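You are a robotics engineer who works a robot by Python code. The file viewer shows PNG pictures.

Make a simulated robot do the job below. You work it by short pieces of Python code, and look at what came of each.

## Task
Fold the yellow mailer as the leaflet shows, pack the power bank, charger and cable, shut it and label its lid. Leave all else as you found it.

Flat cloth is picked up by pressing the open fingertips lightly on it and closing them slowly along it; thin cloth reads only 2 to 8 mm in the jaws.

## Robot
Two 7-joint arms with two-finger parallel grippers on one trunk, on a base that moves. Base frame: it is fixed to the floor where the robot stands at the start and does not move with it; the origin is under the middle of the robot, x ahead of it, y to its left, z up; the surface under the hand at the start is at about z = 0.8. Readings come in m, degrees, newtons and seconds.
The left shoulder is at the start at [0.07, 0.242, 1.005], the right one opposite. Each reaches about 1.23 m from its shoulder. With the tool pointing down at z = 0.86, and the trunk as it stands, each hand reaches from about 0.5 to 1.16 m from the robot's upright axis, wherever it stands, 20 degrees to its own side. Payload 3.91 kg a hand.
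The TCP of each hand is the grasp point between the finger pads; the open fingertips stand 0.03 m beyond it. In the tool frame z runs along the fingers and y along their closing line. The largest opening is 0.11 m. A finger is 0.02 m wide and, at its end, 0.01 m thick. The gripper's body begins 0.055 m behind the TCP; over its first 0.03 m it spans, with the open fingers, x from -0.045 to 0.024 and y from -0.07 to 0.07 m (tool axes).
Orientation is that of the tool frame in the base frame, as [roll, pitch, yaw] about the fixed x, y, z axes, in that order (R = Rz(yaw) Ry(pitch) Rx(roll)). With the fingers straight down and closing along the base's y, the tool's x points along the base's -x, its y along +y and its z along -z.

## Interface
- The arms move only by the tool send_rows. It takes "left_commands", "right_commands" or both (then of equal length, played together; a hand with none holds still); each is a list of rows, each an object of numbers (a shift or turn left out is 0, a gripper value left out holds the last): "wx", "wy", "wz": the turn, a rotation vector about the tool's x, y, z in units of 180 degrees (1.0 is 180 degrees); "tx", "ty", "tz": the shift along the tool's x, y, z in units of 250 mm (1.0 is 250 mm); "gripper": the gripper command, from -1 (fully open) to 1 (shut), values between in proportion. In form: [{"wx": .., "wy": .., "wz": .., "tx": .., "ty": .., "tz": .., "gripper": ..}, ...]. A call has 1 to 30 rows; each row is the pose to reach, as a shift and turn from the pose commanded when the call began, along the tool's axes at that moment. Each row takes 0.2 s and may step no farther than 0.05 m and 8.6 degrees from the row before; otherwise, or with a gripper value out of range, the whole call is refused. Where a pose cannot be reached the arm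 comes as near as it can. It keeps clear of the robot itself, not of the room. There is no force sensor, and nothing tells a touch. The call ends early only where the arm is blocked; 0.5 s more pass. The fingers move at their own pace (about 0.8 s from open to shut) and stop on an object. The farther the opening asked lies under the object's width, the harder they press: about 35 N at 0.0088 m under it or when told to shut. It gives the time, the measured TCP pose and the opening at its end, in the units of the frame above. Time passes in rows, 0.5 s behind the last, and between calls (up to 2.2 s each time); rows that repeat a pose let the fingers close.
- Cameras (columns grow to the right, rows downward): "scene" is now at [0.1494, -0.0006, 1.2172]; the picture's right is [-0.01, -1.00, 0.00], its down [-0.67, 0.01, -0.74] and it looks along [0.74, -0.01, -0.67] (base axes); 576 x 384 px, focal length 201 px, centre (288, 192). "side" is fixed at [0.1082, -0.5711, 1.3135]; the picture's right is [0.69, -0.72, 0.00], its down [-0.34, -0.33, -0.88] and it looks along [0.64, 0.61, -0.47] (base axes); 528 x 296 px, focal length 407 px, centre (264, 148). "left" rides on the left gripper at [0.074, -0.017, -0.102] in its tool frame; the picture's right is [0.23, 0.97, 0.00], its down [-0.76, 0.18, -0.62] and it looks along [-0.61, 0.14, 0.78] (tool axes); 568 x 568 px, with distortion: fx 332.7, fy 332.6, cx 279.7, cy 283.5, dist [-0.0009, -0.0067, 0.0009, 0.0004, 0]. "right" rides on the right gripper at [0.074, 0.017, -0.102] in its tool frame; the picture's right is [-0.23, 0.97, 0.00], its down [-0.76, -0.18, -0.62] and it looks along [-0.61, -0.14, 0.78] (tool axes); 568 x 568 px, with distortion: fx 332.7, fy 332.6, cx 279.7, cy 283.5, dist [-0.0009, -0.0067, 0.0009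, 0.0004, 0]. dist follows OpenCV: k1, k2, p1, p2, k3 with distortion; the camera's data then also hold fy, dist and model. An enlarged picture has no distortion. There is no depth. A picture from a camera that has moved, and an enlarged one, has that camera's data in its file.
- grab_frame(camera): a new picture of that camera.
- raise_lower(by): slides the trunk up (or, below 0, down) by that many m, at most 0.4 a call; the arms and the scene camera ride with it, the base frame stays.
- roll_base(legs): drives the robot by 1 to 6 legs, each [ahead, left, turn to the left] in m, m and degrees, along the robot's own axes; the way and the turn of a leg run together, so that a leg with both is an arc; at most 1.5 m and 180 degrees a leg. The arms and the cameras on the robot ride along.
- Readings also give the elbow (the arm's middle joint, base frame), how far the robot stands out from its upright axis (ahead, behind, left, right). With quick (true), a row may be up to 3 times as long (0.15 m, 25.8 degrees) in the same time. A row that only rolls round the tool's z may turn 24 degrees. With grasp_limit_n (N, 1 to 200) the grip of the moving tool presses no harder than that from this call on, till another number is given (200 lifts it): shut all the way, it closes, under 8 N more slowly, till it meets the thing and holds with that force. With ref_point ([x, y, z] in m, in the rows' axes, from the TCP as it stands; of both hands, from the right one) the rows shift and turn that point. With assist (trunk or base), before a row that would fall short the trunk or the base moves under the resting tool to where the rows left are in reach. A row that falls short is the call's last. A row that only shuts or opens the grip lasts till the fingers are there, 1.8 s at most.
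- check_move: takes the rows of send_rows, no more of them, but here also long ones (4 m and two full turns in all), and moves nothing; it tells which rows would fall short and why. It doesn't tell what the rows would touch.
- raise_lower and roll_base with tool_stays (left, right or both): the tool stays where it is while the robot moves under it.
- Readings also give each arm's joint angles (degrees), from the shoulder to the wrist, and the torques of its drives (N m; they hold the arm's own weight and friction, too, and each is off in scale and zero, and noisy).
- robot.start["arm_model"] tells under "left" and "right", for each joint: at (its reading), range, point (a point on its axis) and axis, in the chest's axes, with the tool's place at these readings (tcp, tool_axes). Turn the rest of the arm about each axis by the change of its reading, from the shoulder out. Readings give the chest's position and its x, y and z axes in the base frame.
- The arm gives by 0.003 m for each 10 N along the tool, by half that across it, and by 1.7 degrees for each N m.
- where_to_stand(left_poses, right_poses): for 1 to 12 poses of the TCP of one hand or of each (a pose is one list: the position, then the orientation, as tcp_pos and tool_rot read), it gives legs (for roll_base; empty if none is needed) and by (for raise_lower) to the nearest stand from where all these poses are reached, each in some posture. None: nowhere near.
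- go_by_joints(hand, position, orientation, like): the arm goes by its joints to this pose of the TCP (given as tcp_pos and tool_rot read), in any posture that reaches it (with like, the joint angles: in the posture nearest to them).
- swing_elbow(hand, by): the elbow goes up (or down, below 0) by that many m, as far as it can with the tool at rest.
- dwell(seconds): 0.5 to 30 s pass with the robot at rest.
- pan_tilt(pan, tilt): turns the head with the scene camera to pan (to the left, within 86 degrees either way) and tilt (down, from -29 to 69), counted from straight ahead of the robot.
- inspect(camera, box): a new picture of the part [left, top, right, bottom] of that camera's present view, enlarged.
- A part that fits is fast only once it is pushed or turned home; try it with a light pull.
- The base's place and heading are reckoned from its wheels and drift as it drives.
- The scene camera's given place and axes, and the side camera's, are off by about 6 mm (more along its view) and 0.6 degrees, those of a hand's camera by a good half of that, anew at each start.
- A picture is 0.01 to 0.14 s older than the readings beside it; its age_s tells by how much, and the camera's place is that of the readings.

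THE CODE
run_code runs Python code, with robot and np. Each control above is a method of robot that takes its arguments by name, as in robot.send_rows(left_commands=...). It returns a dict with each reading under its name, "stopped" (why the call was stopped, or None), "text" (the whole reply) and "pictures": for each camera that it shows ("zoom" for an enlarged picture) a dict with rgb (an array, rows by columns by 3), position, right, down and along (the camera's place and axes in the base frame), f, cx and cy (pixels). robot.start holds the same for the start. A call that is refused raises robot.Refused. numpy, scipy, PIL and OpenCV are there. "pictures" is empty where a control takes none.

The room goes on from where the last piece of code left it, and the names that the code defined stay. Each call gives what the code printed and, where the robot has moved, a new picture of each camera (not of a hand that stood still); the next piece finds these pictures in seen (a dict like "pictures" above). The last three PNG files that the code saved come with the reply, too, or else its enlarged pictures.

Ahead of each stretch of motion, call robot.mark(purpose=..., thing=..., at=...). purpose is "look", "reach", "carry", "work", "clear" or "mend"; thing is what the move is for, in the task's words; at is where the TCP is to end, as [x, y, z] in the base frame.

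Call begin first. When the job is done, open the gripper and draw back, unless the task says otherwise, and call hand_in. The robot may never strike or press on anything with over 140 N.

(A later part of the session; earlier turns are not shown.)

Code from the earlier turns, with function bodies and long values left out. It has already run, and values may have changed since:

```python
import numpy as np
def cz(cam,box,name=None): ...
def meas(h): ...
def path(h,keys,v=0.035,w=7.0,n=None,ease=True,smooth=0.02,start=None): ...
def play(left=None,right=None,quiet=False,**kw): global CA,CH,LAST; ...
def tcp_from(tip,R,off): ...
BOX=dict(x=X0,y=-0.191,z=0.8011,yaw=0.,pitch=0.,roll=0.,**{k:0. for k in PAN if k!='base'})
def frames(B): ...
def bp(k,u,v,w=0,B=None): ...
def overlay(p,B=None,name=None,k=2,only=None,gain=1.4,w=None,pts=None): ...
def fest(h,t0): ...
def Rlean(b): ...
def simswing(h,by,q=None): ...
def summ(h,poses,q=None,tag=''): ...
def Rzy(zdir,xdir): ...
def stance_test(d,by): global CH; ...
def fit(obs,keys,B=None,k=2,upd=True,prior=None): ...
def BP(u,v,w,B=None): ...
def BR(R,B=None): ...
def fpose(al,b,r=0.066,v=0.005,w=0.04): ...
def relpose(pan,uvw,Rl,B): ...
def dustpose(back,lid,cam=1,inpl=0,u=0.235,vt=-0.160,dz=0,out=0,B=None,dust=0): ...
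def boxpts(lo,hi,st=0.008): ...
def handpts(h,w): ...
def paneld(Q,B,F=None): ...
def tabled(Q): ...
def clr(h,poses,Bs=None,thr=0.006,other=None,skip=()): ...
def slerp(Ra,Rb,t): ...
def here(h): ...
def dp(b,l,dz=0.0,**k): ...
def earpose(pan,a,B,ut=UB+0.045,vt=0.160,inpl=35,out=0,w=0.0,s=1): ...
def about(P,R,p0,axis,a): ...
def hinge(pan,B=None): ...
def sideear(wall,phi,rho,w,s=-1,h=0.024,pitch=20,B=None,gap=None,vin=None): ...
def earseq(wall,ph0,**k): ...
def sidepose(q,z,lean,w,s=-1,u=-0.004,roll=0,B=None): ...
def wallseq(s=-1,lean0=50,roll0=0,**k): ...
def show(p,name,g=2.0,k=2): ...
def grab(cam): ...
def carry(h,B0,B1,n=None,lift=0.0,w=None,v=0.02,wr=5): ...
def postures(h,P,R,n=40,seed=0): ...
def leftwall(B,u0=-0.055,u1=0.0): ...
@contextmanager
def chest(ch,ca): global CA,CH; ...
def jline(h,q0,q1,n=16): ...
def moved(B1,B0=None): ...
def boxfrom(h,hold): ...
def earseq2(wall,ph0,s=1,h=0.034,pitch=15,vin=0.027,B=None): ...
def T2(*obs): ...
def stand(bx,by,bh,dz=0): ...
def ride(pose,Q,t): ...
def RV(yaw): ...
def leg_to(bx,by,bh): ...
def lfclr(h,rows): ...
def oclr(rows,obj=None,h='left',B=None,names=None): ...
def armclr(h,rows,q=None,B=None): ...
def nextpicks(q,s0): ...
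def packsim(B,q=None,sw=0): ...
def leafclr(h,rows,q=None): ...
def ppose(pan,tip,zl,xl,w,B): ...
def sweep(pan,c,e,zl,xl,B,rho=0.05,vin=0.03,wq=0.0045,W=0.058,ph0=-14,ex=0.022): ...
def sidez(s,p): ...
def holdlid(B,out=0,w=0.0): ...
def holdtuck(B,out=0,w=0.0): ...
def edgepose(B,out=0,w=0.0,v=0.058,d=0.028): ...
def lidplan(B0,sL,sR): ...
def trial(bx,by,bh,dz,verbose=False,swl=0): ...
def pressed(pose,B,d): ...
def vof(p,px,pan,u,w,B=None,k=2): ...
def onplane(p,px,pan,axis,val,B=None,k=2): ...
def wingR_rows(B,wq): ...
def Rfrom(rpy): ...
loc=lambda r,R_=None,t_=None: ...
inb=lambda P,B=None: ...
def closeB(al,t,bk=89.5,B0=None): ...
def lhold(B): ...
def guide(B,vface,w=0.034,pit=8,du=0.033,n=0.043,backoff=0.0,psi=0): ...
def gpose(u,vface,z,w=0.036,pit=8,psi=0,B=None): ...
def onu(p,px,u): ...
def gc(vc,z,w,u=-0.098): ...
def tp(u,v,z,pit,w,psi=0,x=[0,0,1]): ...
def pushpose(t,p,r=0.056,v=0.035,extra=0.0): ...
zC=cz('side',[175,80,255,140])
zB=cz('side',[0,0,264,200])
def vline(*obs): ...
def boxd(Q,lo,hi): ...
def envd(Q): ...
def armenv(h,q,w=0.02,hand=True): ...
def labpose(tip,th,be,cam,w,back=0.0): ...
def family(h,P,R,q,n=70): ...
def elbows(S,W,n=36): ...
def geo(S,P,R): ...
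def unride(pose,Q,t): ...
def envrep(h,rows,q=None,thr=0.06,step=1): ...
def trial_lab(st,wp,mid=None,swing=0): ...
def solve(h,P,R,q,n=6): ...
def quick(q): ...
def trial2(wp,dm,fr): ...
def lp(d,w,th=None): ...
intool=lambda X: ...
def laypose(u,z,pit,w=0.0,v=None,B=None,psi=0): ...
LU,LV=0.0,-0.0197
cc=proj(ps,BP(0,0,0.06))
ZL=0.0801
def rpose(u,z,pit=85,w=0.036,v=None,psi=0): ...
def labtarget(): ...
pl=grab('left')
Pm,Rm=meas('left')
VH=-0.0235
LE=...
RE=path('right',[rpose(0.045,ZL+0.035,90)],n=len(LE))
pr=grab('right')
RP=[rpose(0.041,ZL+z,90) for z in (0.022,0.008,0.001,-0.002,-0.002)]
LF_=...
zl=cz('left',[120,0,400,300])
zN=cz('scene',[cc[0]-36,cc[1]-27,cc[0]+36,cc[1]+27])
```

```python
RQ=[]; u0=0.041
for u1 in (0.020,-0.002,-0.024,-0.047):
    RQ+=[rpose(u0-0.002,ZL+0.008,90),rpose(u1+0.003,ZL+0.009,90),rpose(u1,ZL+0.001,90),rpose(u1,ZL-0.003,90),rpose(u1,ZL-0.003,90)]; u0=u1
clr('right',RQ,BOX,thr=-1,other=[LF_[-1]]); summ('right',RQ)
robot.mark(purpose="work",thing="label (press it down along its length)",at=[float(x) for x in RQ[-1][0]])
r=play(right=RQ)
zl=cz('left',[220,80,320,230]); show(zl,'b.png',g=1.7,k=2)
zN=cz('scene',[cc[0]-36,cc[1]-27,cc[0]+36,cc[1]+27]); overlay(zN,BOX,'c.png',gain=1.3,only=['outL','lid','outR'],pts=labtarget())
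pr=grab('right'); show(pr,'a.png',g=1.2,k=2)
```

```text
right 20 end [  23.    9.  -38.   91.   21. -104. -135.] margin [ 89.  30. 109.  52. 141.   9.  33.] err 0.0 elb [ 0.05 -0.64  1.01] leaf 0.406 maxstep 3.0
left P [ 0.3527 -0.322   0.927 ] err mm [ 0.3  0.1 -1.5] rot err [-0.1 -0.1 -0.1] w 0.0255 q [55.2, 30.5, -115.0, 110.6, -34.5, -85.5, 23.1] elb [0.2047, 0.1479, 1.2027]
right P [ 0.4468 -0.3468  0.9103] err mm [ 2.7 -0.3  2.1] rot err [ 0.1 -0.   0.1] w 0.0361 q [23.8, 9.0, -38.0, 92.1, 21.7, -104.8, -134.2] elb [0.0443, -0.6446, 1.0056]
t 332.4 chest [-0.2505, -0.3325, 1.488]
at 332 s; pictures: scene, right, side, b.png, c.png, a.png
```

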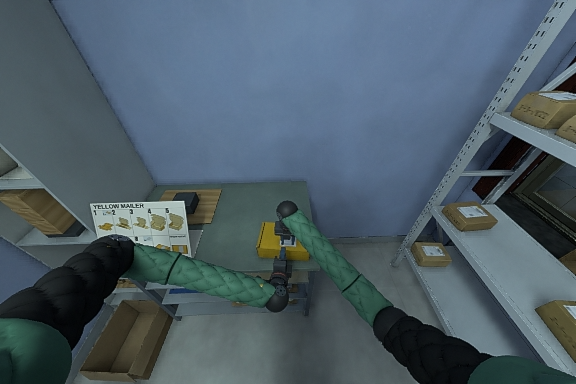

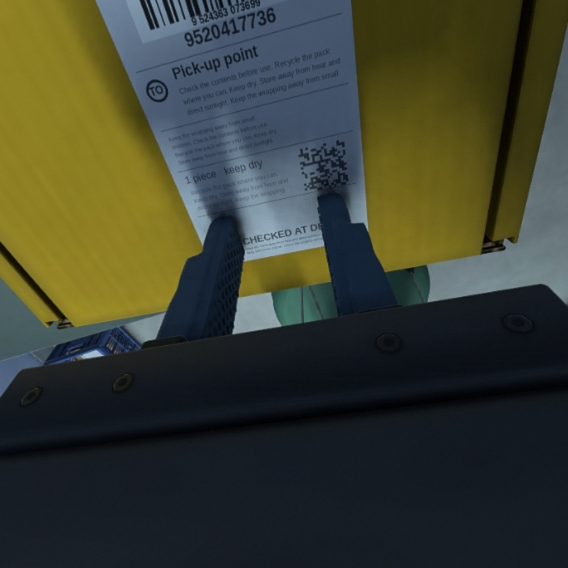

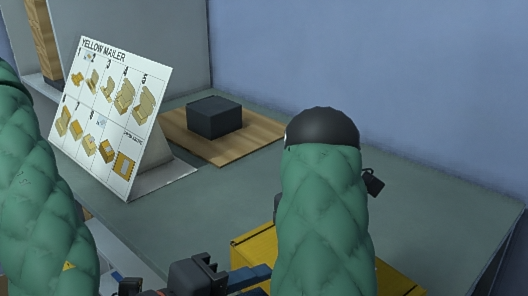

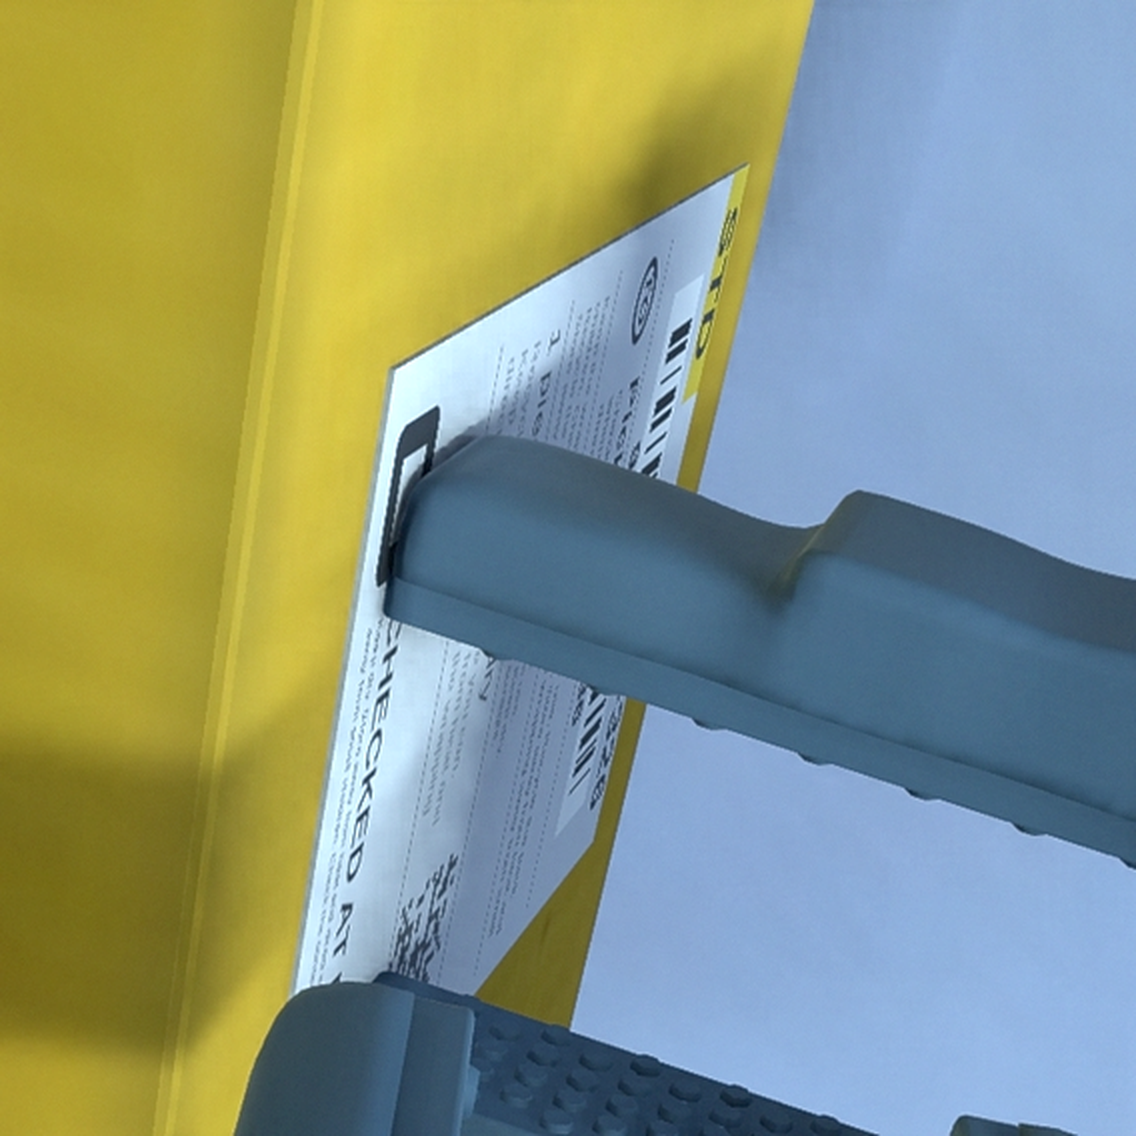

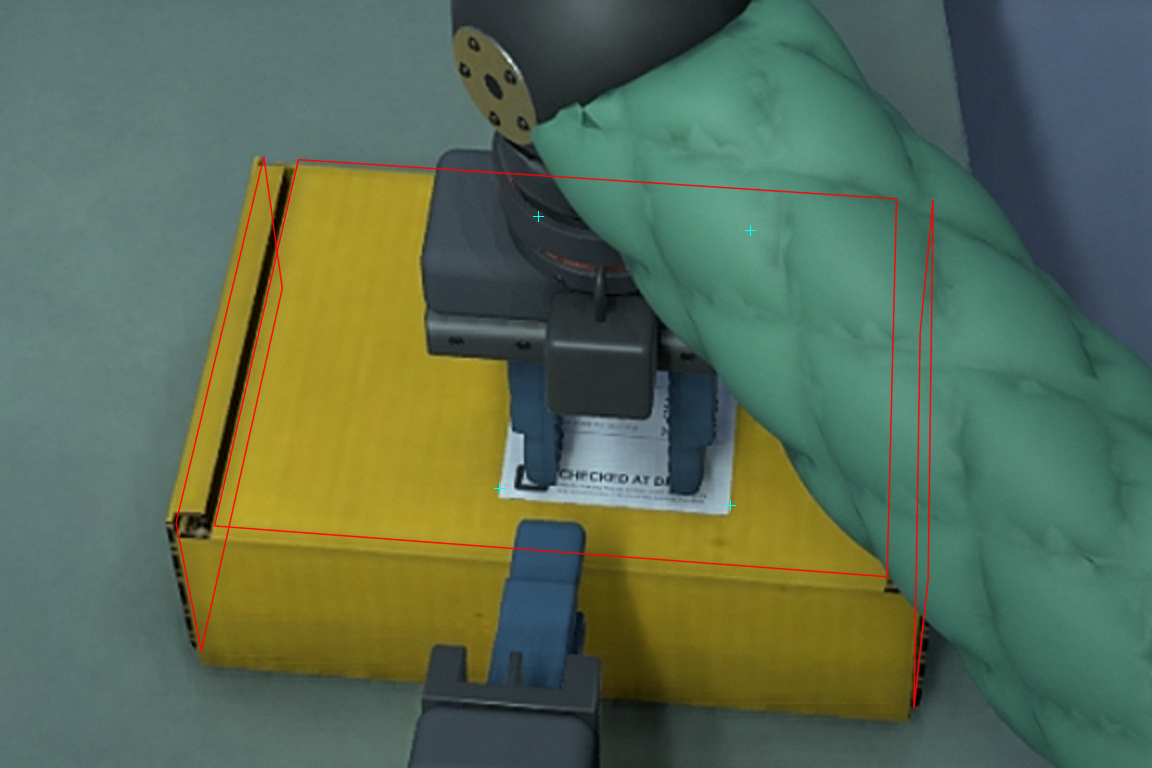

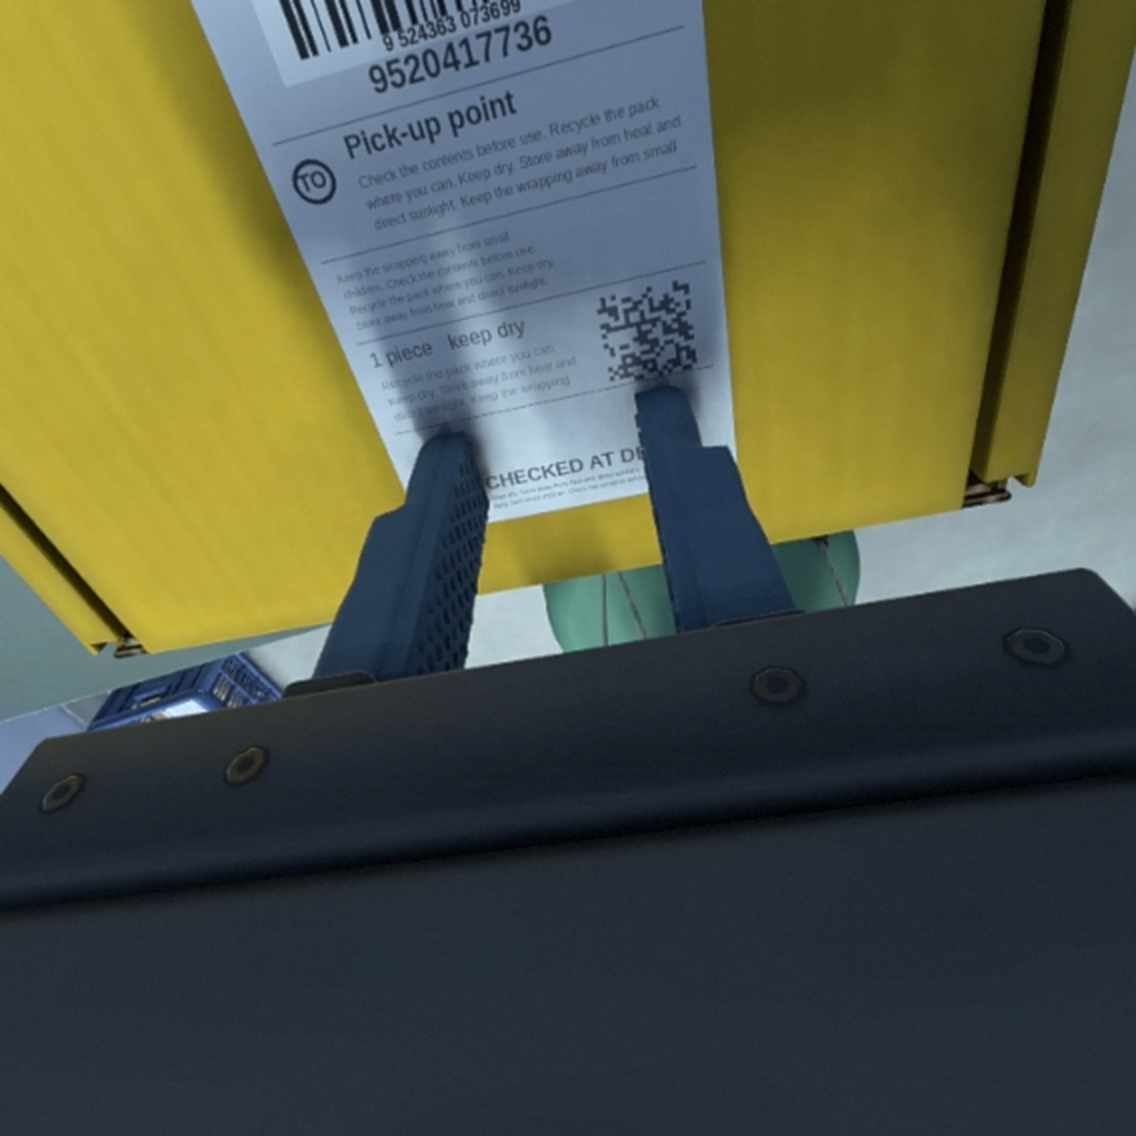

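```python
RR=[rpose(-0.047,ZL+0.004,90)]+path('right',[rpose(-0.047,ZL+0.04,88,w=0.045,v=LV-0.005),rpose(-0.085,ZL+0.14,66,w=0.08,v=-0.17,psi=12)],start=rpose(-0.047,ZL+0.004,90),v=0.03,smooth=0.015)
clr('right',RR,BOX,thr=0.002,other=[LF_[-1]]); summ('right',RR)
robot.mark(purpose="clear",thing="labelled yellow mailer",at=[float(x) for x in RR[-1][0]])
r=play(right=RR)
zl=cz('left',[220,80,320,230]); show(zl,'b.png',g=1.3,k=2)
zN=cz('scene',[cc[0]-36,cc[1]-27,cc[0]+36,cc[1]+27]); show(zN,'c.png',g=1.2,k=2)
pr=grab('right'); show(pr,'a.png',g=1.2,k=2)
```

```text
right 10 end [  16.   29.  -34.  123.   21.  -97. -142.] margin [ 82.  32. 109.  21. 142.   8.  30.] err 0.0 elb [-0.03 -0.82  1.03] leaf 0.406 maxstep 5.0
left P [ 0.3523 -0.3226  0.927 ] err mm [-0.1 -0.5 -1.5] rot err [-0.1  0.  -0.1] w 0.0255 q [55.2, 30.5, -115.0, 110.5, -34.5, -85.5, 23.1] elb [0.2047, 0.1479, 1.2027]
right P [ 0.3769 -0.4905  1.0474] err mm [ 2.2  1.  -1.2] rot err [ 0.3  0.  -0.1] w 0.0802 q [15.9, 28.5, -33.5, 123.3, 20.2, -97.5, -142.0] elb [-0.0379, -0.8185, 1.0343]
t 335.8 chest [-0.2508, -0.3335, 1.4889]
at 336 s; pictures: scene, right, side, b.png, c.png, a.png
```

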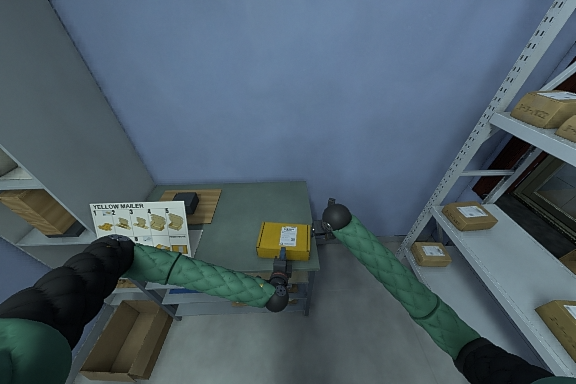

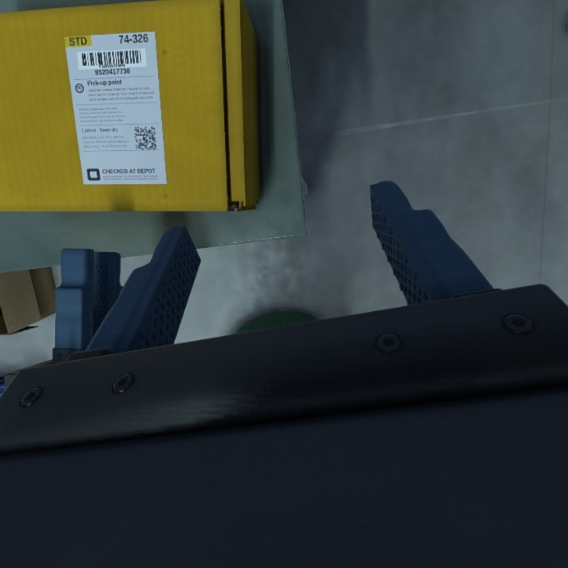

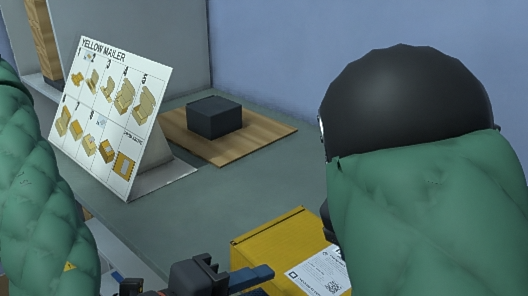

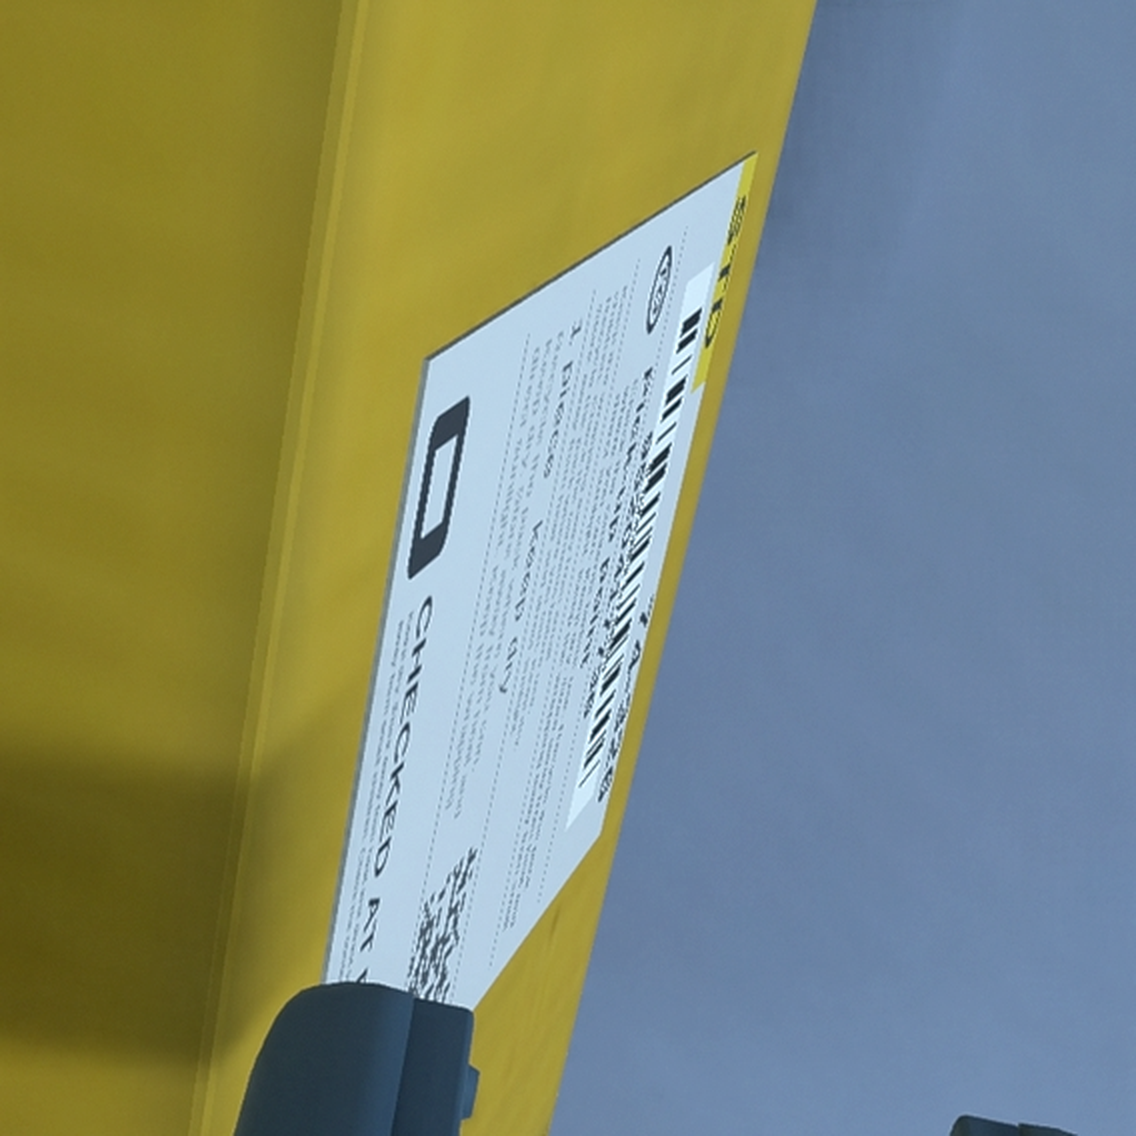

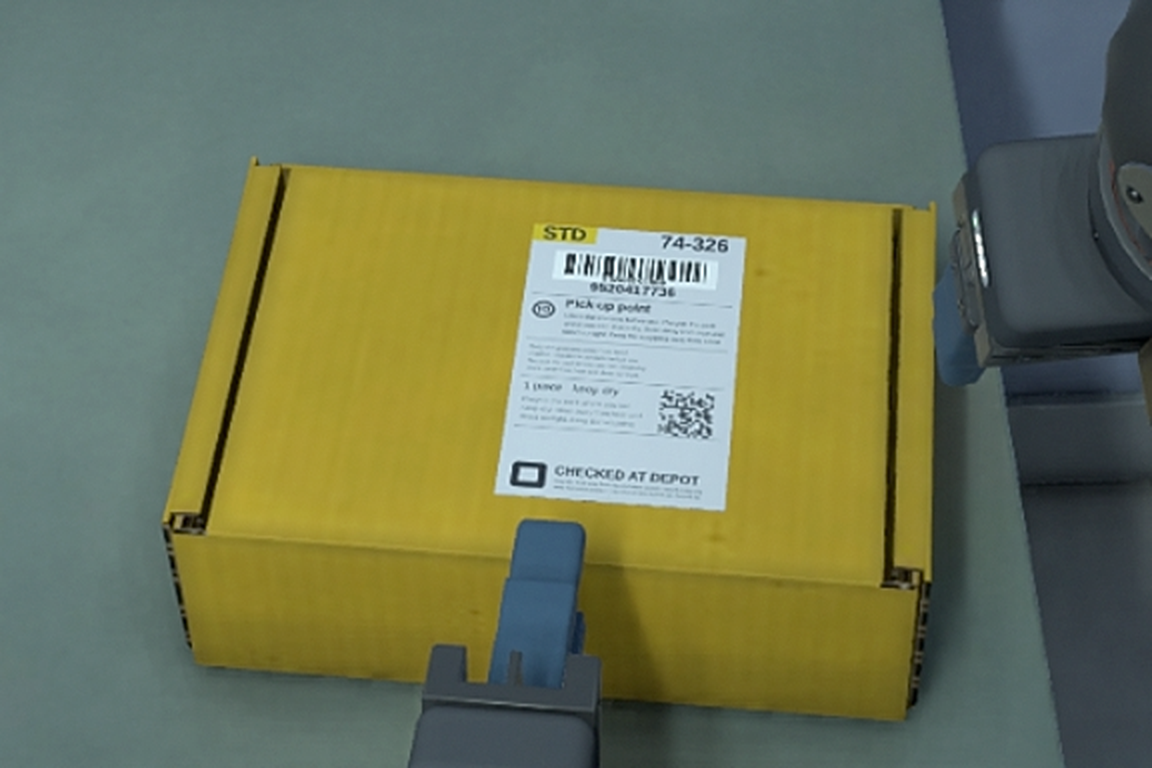

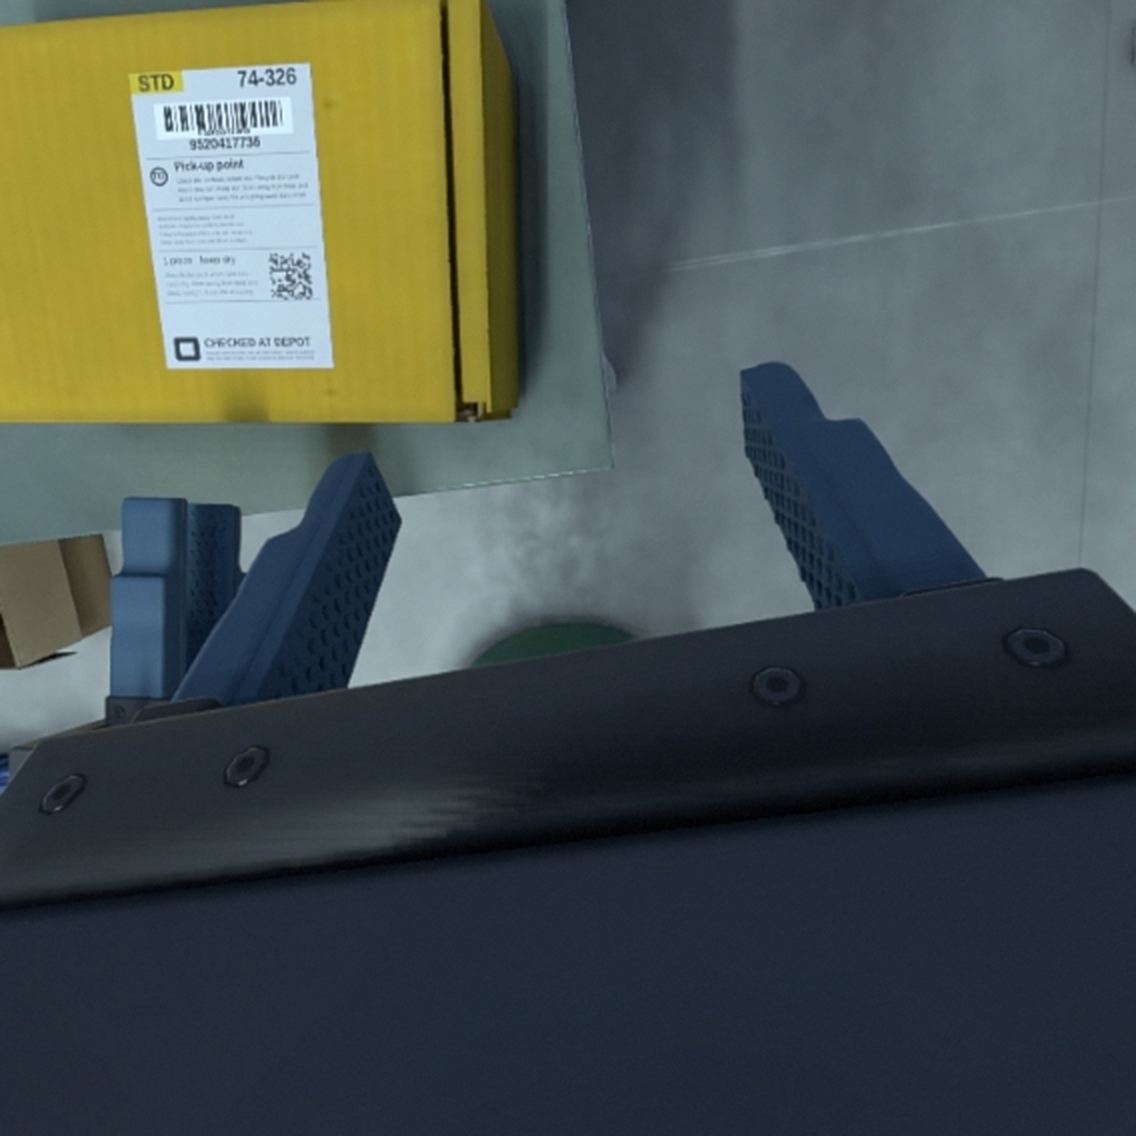

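```python
LR=path('left',[laypose(-0.165,ZL+0.10,30,w=0.08,v=0.11,psi=-15)],v=0.03)
clr('left',LR,BOX,thr=0.012,other=[RR[-1]]); envrep('left',LR)
robot.mark(purpose="clear",thing="labelled yellow mailer",at=[float(x) for x in LR[-1][0]])
r=play(left=LR)
c_=[onplane(zN,px,'base',2,ZL+0.0005) for px in ((533,223),(746,237),(724,510),(495,494))]
b_=[onplane(zN,px,'base',2,0.0785) for px in ((252,157),(935,203),(932,581),(164,522))]
print('label',np.round(np.array(c_)*1000,1)[:,:2].tolist(),'centre rel. to box',np.round((np.mean(c_,0)-np.mean(b_,0))*1000,1)[:2])
d_=(c_[0]+c_[1]-c_[2]-c_[3]); e_=(b_[0]+b_[1]-b_[2]-b_[3]); print('skew deg',np.degrees(np.arctan2(d_[1],d_[0])-np.arctan2(e_[1],e_[0])).round(2))
zN2=cz('scene',[cc[0]-36,cc[1]-27,cc[0]+36,cc[1]+27]); show(zN2,'c.png',g=1.2,k=2)
pl=grab('left'); show(pl,'b.png',g=1.6,k=2)
zC2=cz('side',[175,80,255,140]); im=(zC2['rgb'].astype(float)*0.5+zC['rgb'].astype(float)*0.5).astype(np.uint8); show(dict(zC2,rgb=im),'a.png',g=1.4,k=2)
zB2=cz('side',[0,0,264,200]); print('leaflet corner patch diff',np.abs(zB2['rgb'][90:130,225:265].astype(float)-zB['rgb'][90:130,225:265]).mean())
```

```text
left 7 end [  69.   51. -122.  127.  -23.  -60.   16.] mg [101.  55.  25.  17. 131.  32. 149.] err 0.0 elb [0.15 0.3  1.34] 
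left P [ 0.3217 -0.1932  0.996 ] err mm [ 1.6 -0.7 -0.2] rot err [-0.1  0.  -0.3] w 0.0798 q [69.0, 51.3, -122.1, 127.5, -23.6, -60.5, 15.3] elb [0.1523, 0.3036, 1.3412]
right P [ 0.377  -0.4884  1.0479] err mm [ 2.3  3.1 -0.7] rot err [ 0.1 -0.1 -0.2] w 0.0802 q [15.9, 28.5, -33.5, 123.2, 20.2, -97.5, -142.1] elb [-0.0379, -0.8185, 1.0343]
t 337.8 chest [-0.2525, -0.3309, 1.4879]
label [[54.3, 18.8], [54.3, -58.0], [-59.3, -57.4], [-59.6, 18.3]] centre rel. to box [ -2.2 -19.8]
skew deg -0.18
leaflet corner patch diff 6.825833333333334
at 338 s; pictures: scene, left, side, c.png, b.png, a.png
```

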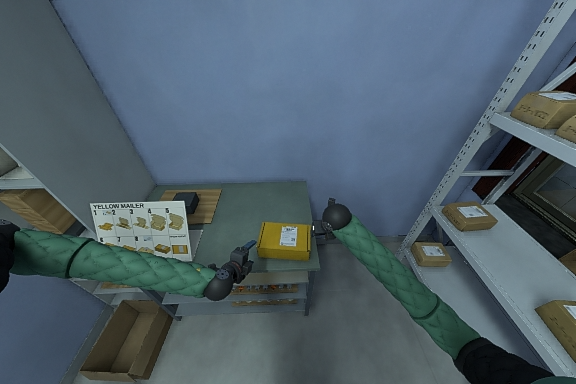

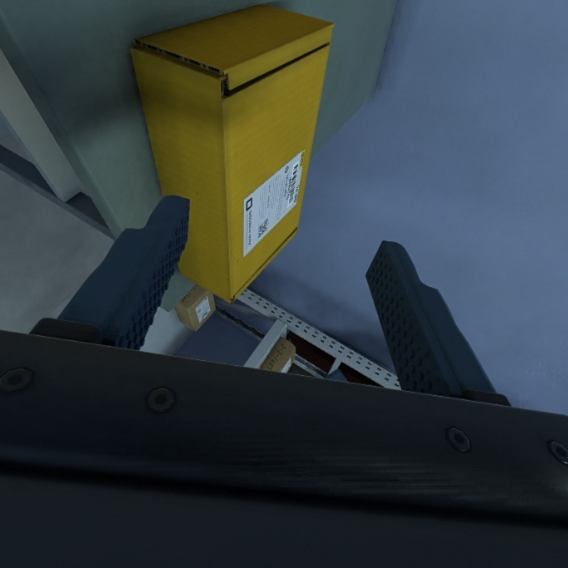

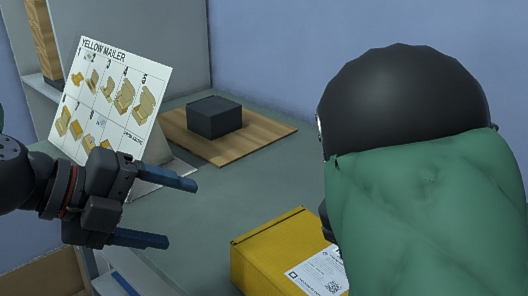

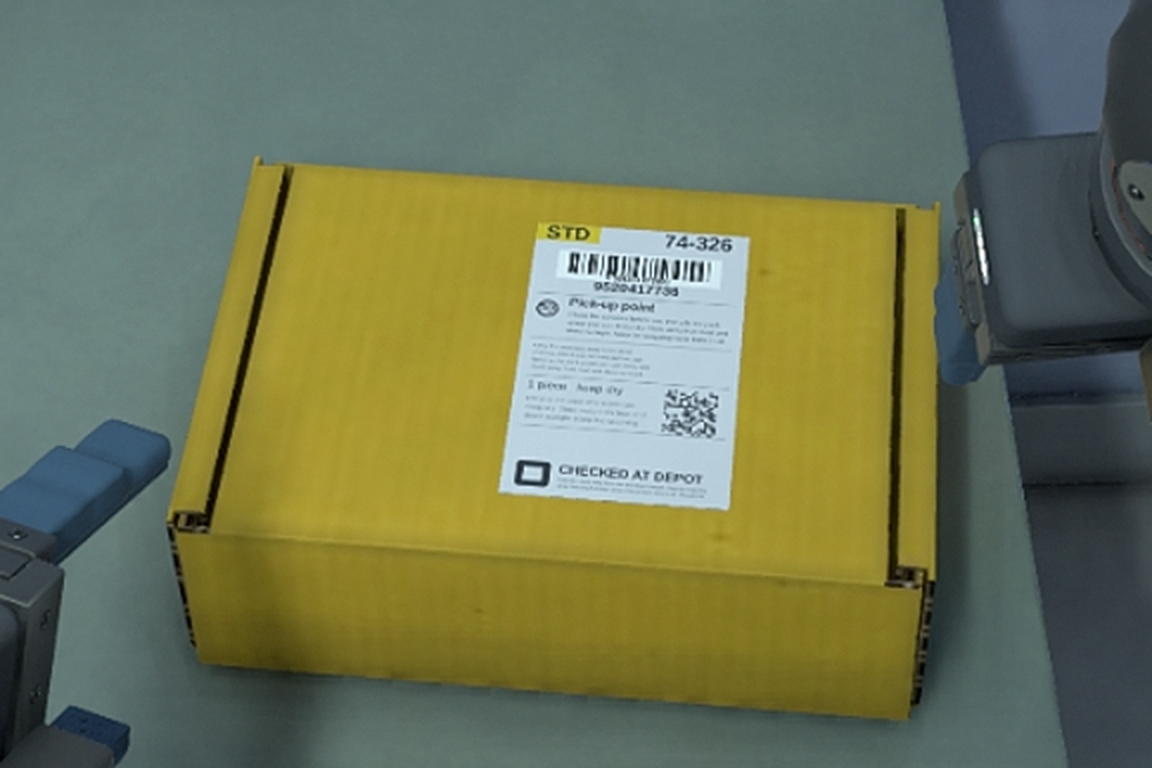

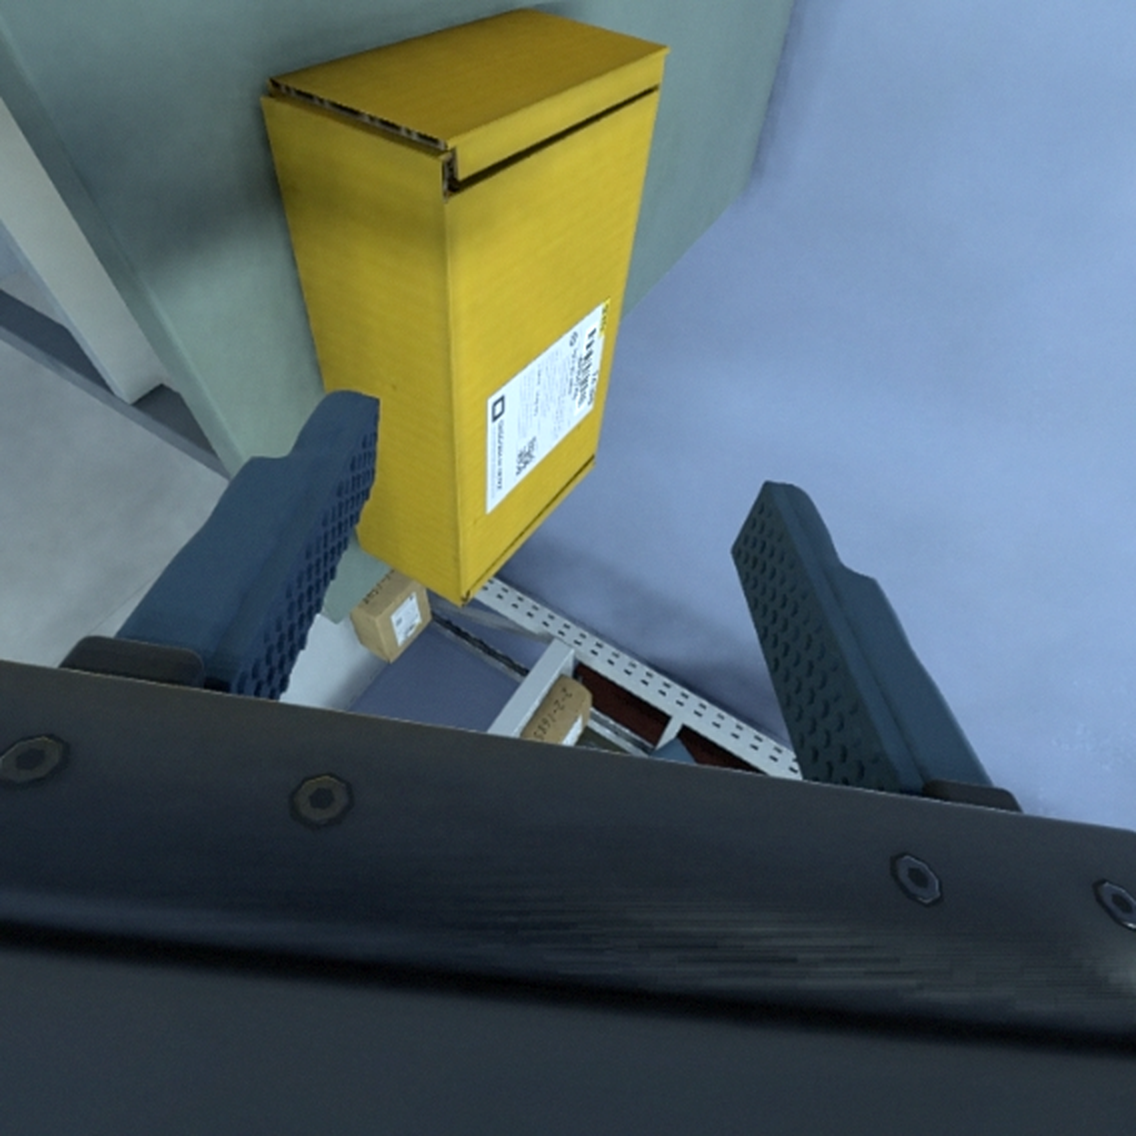

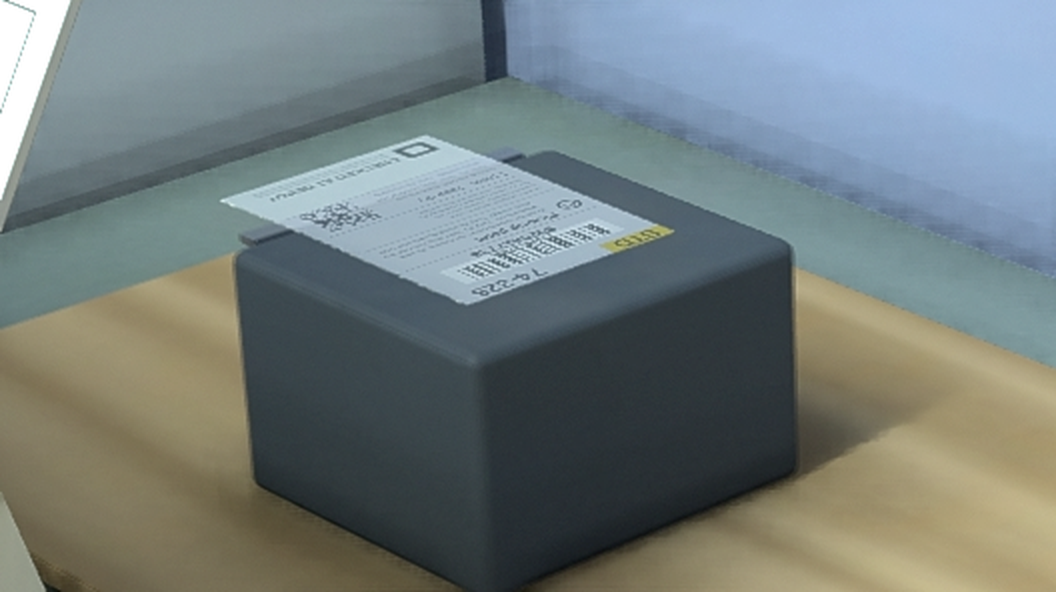

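Request:
hand_in()

```text
Handed in.
```

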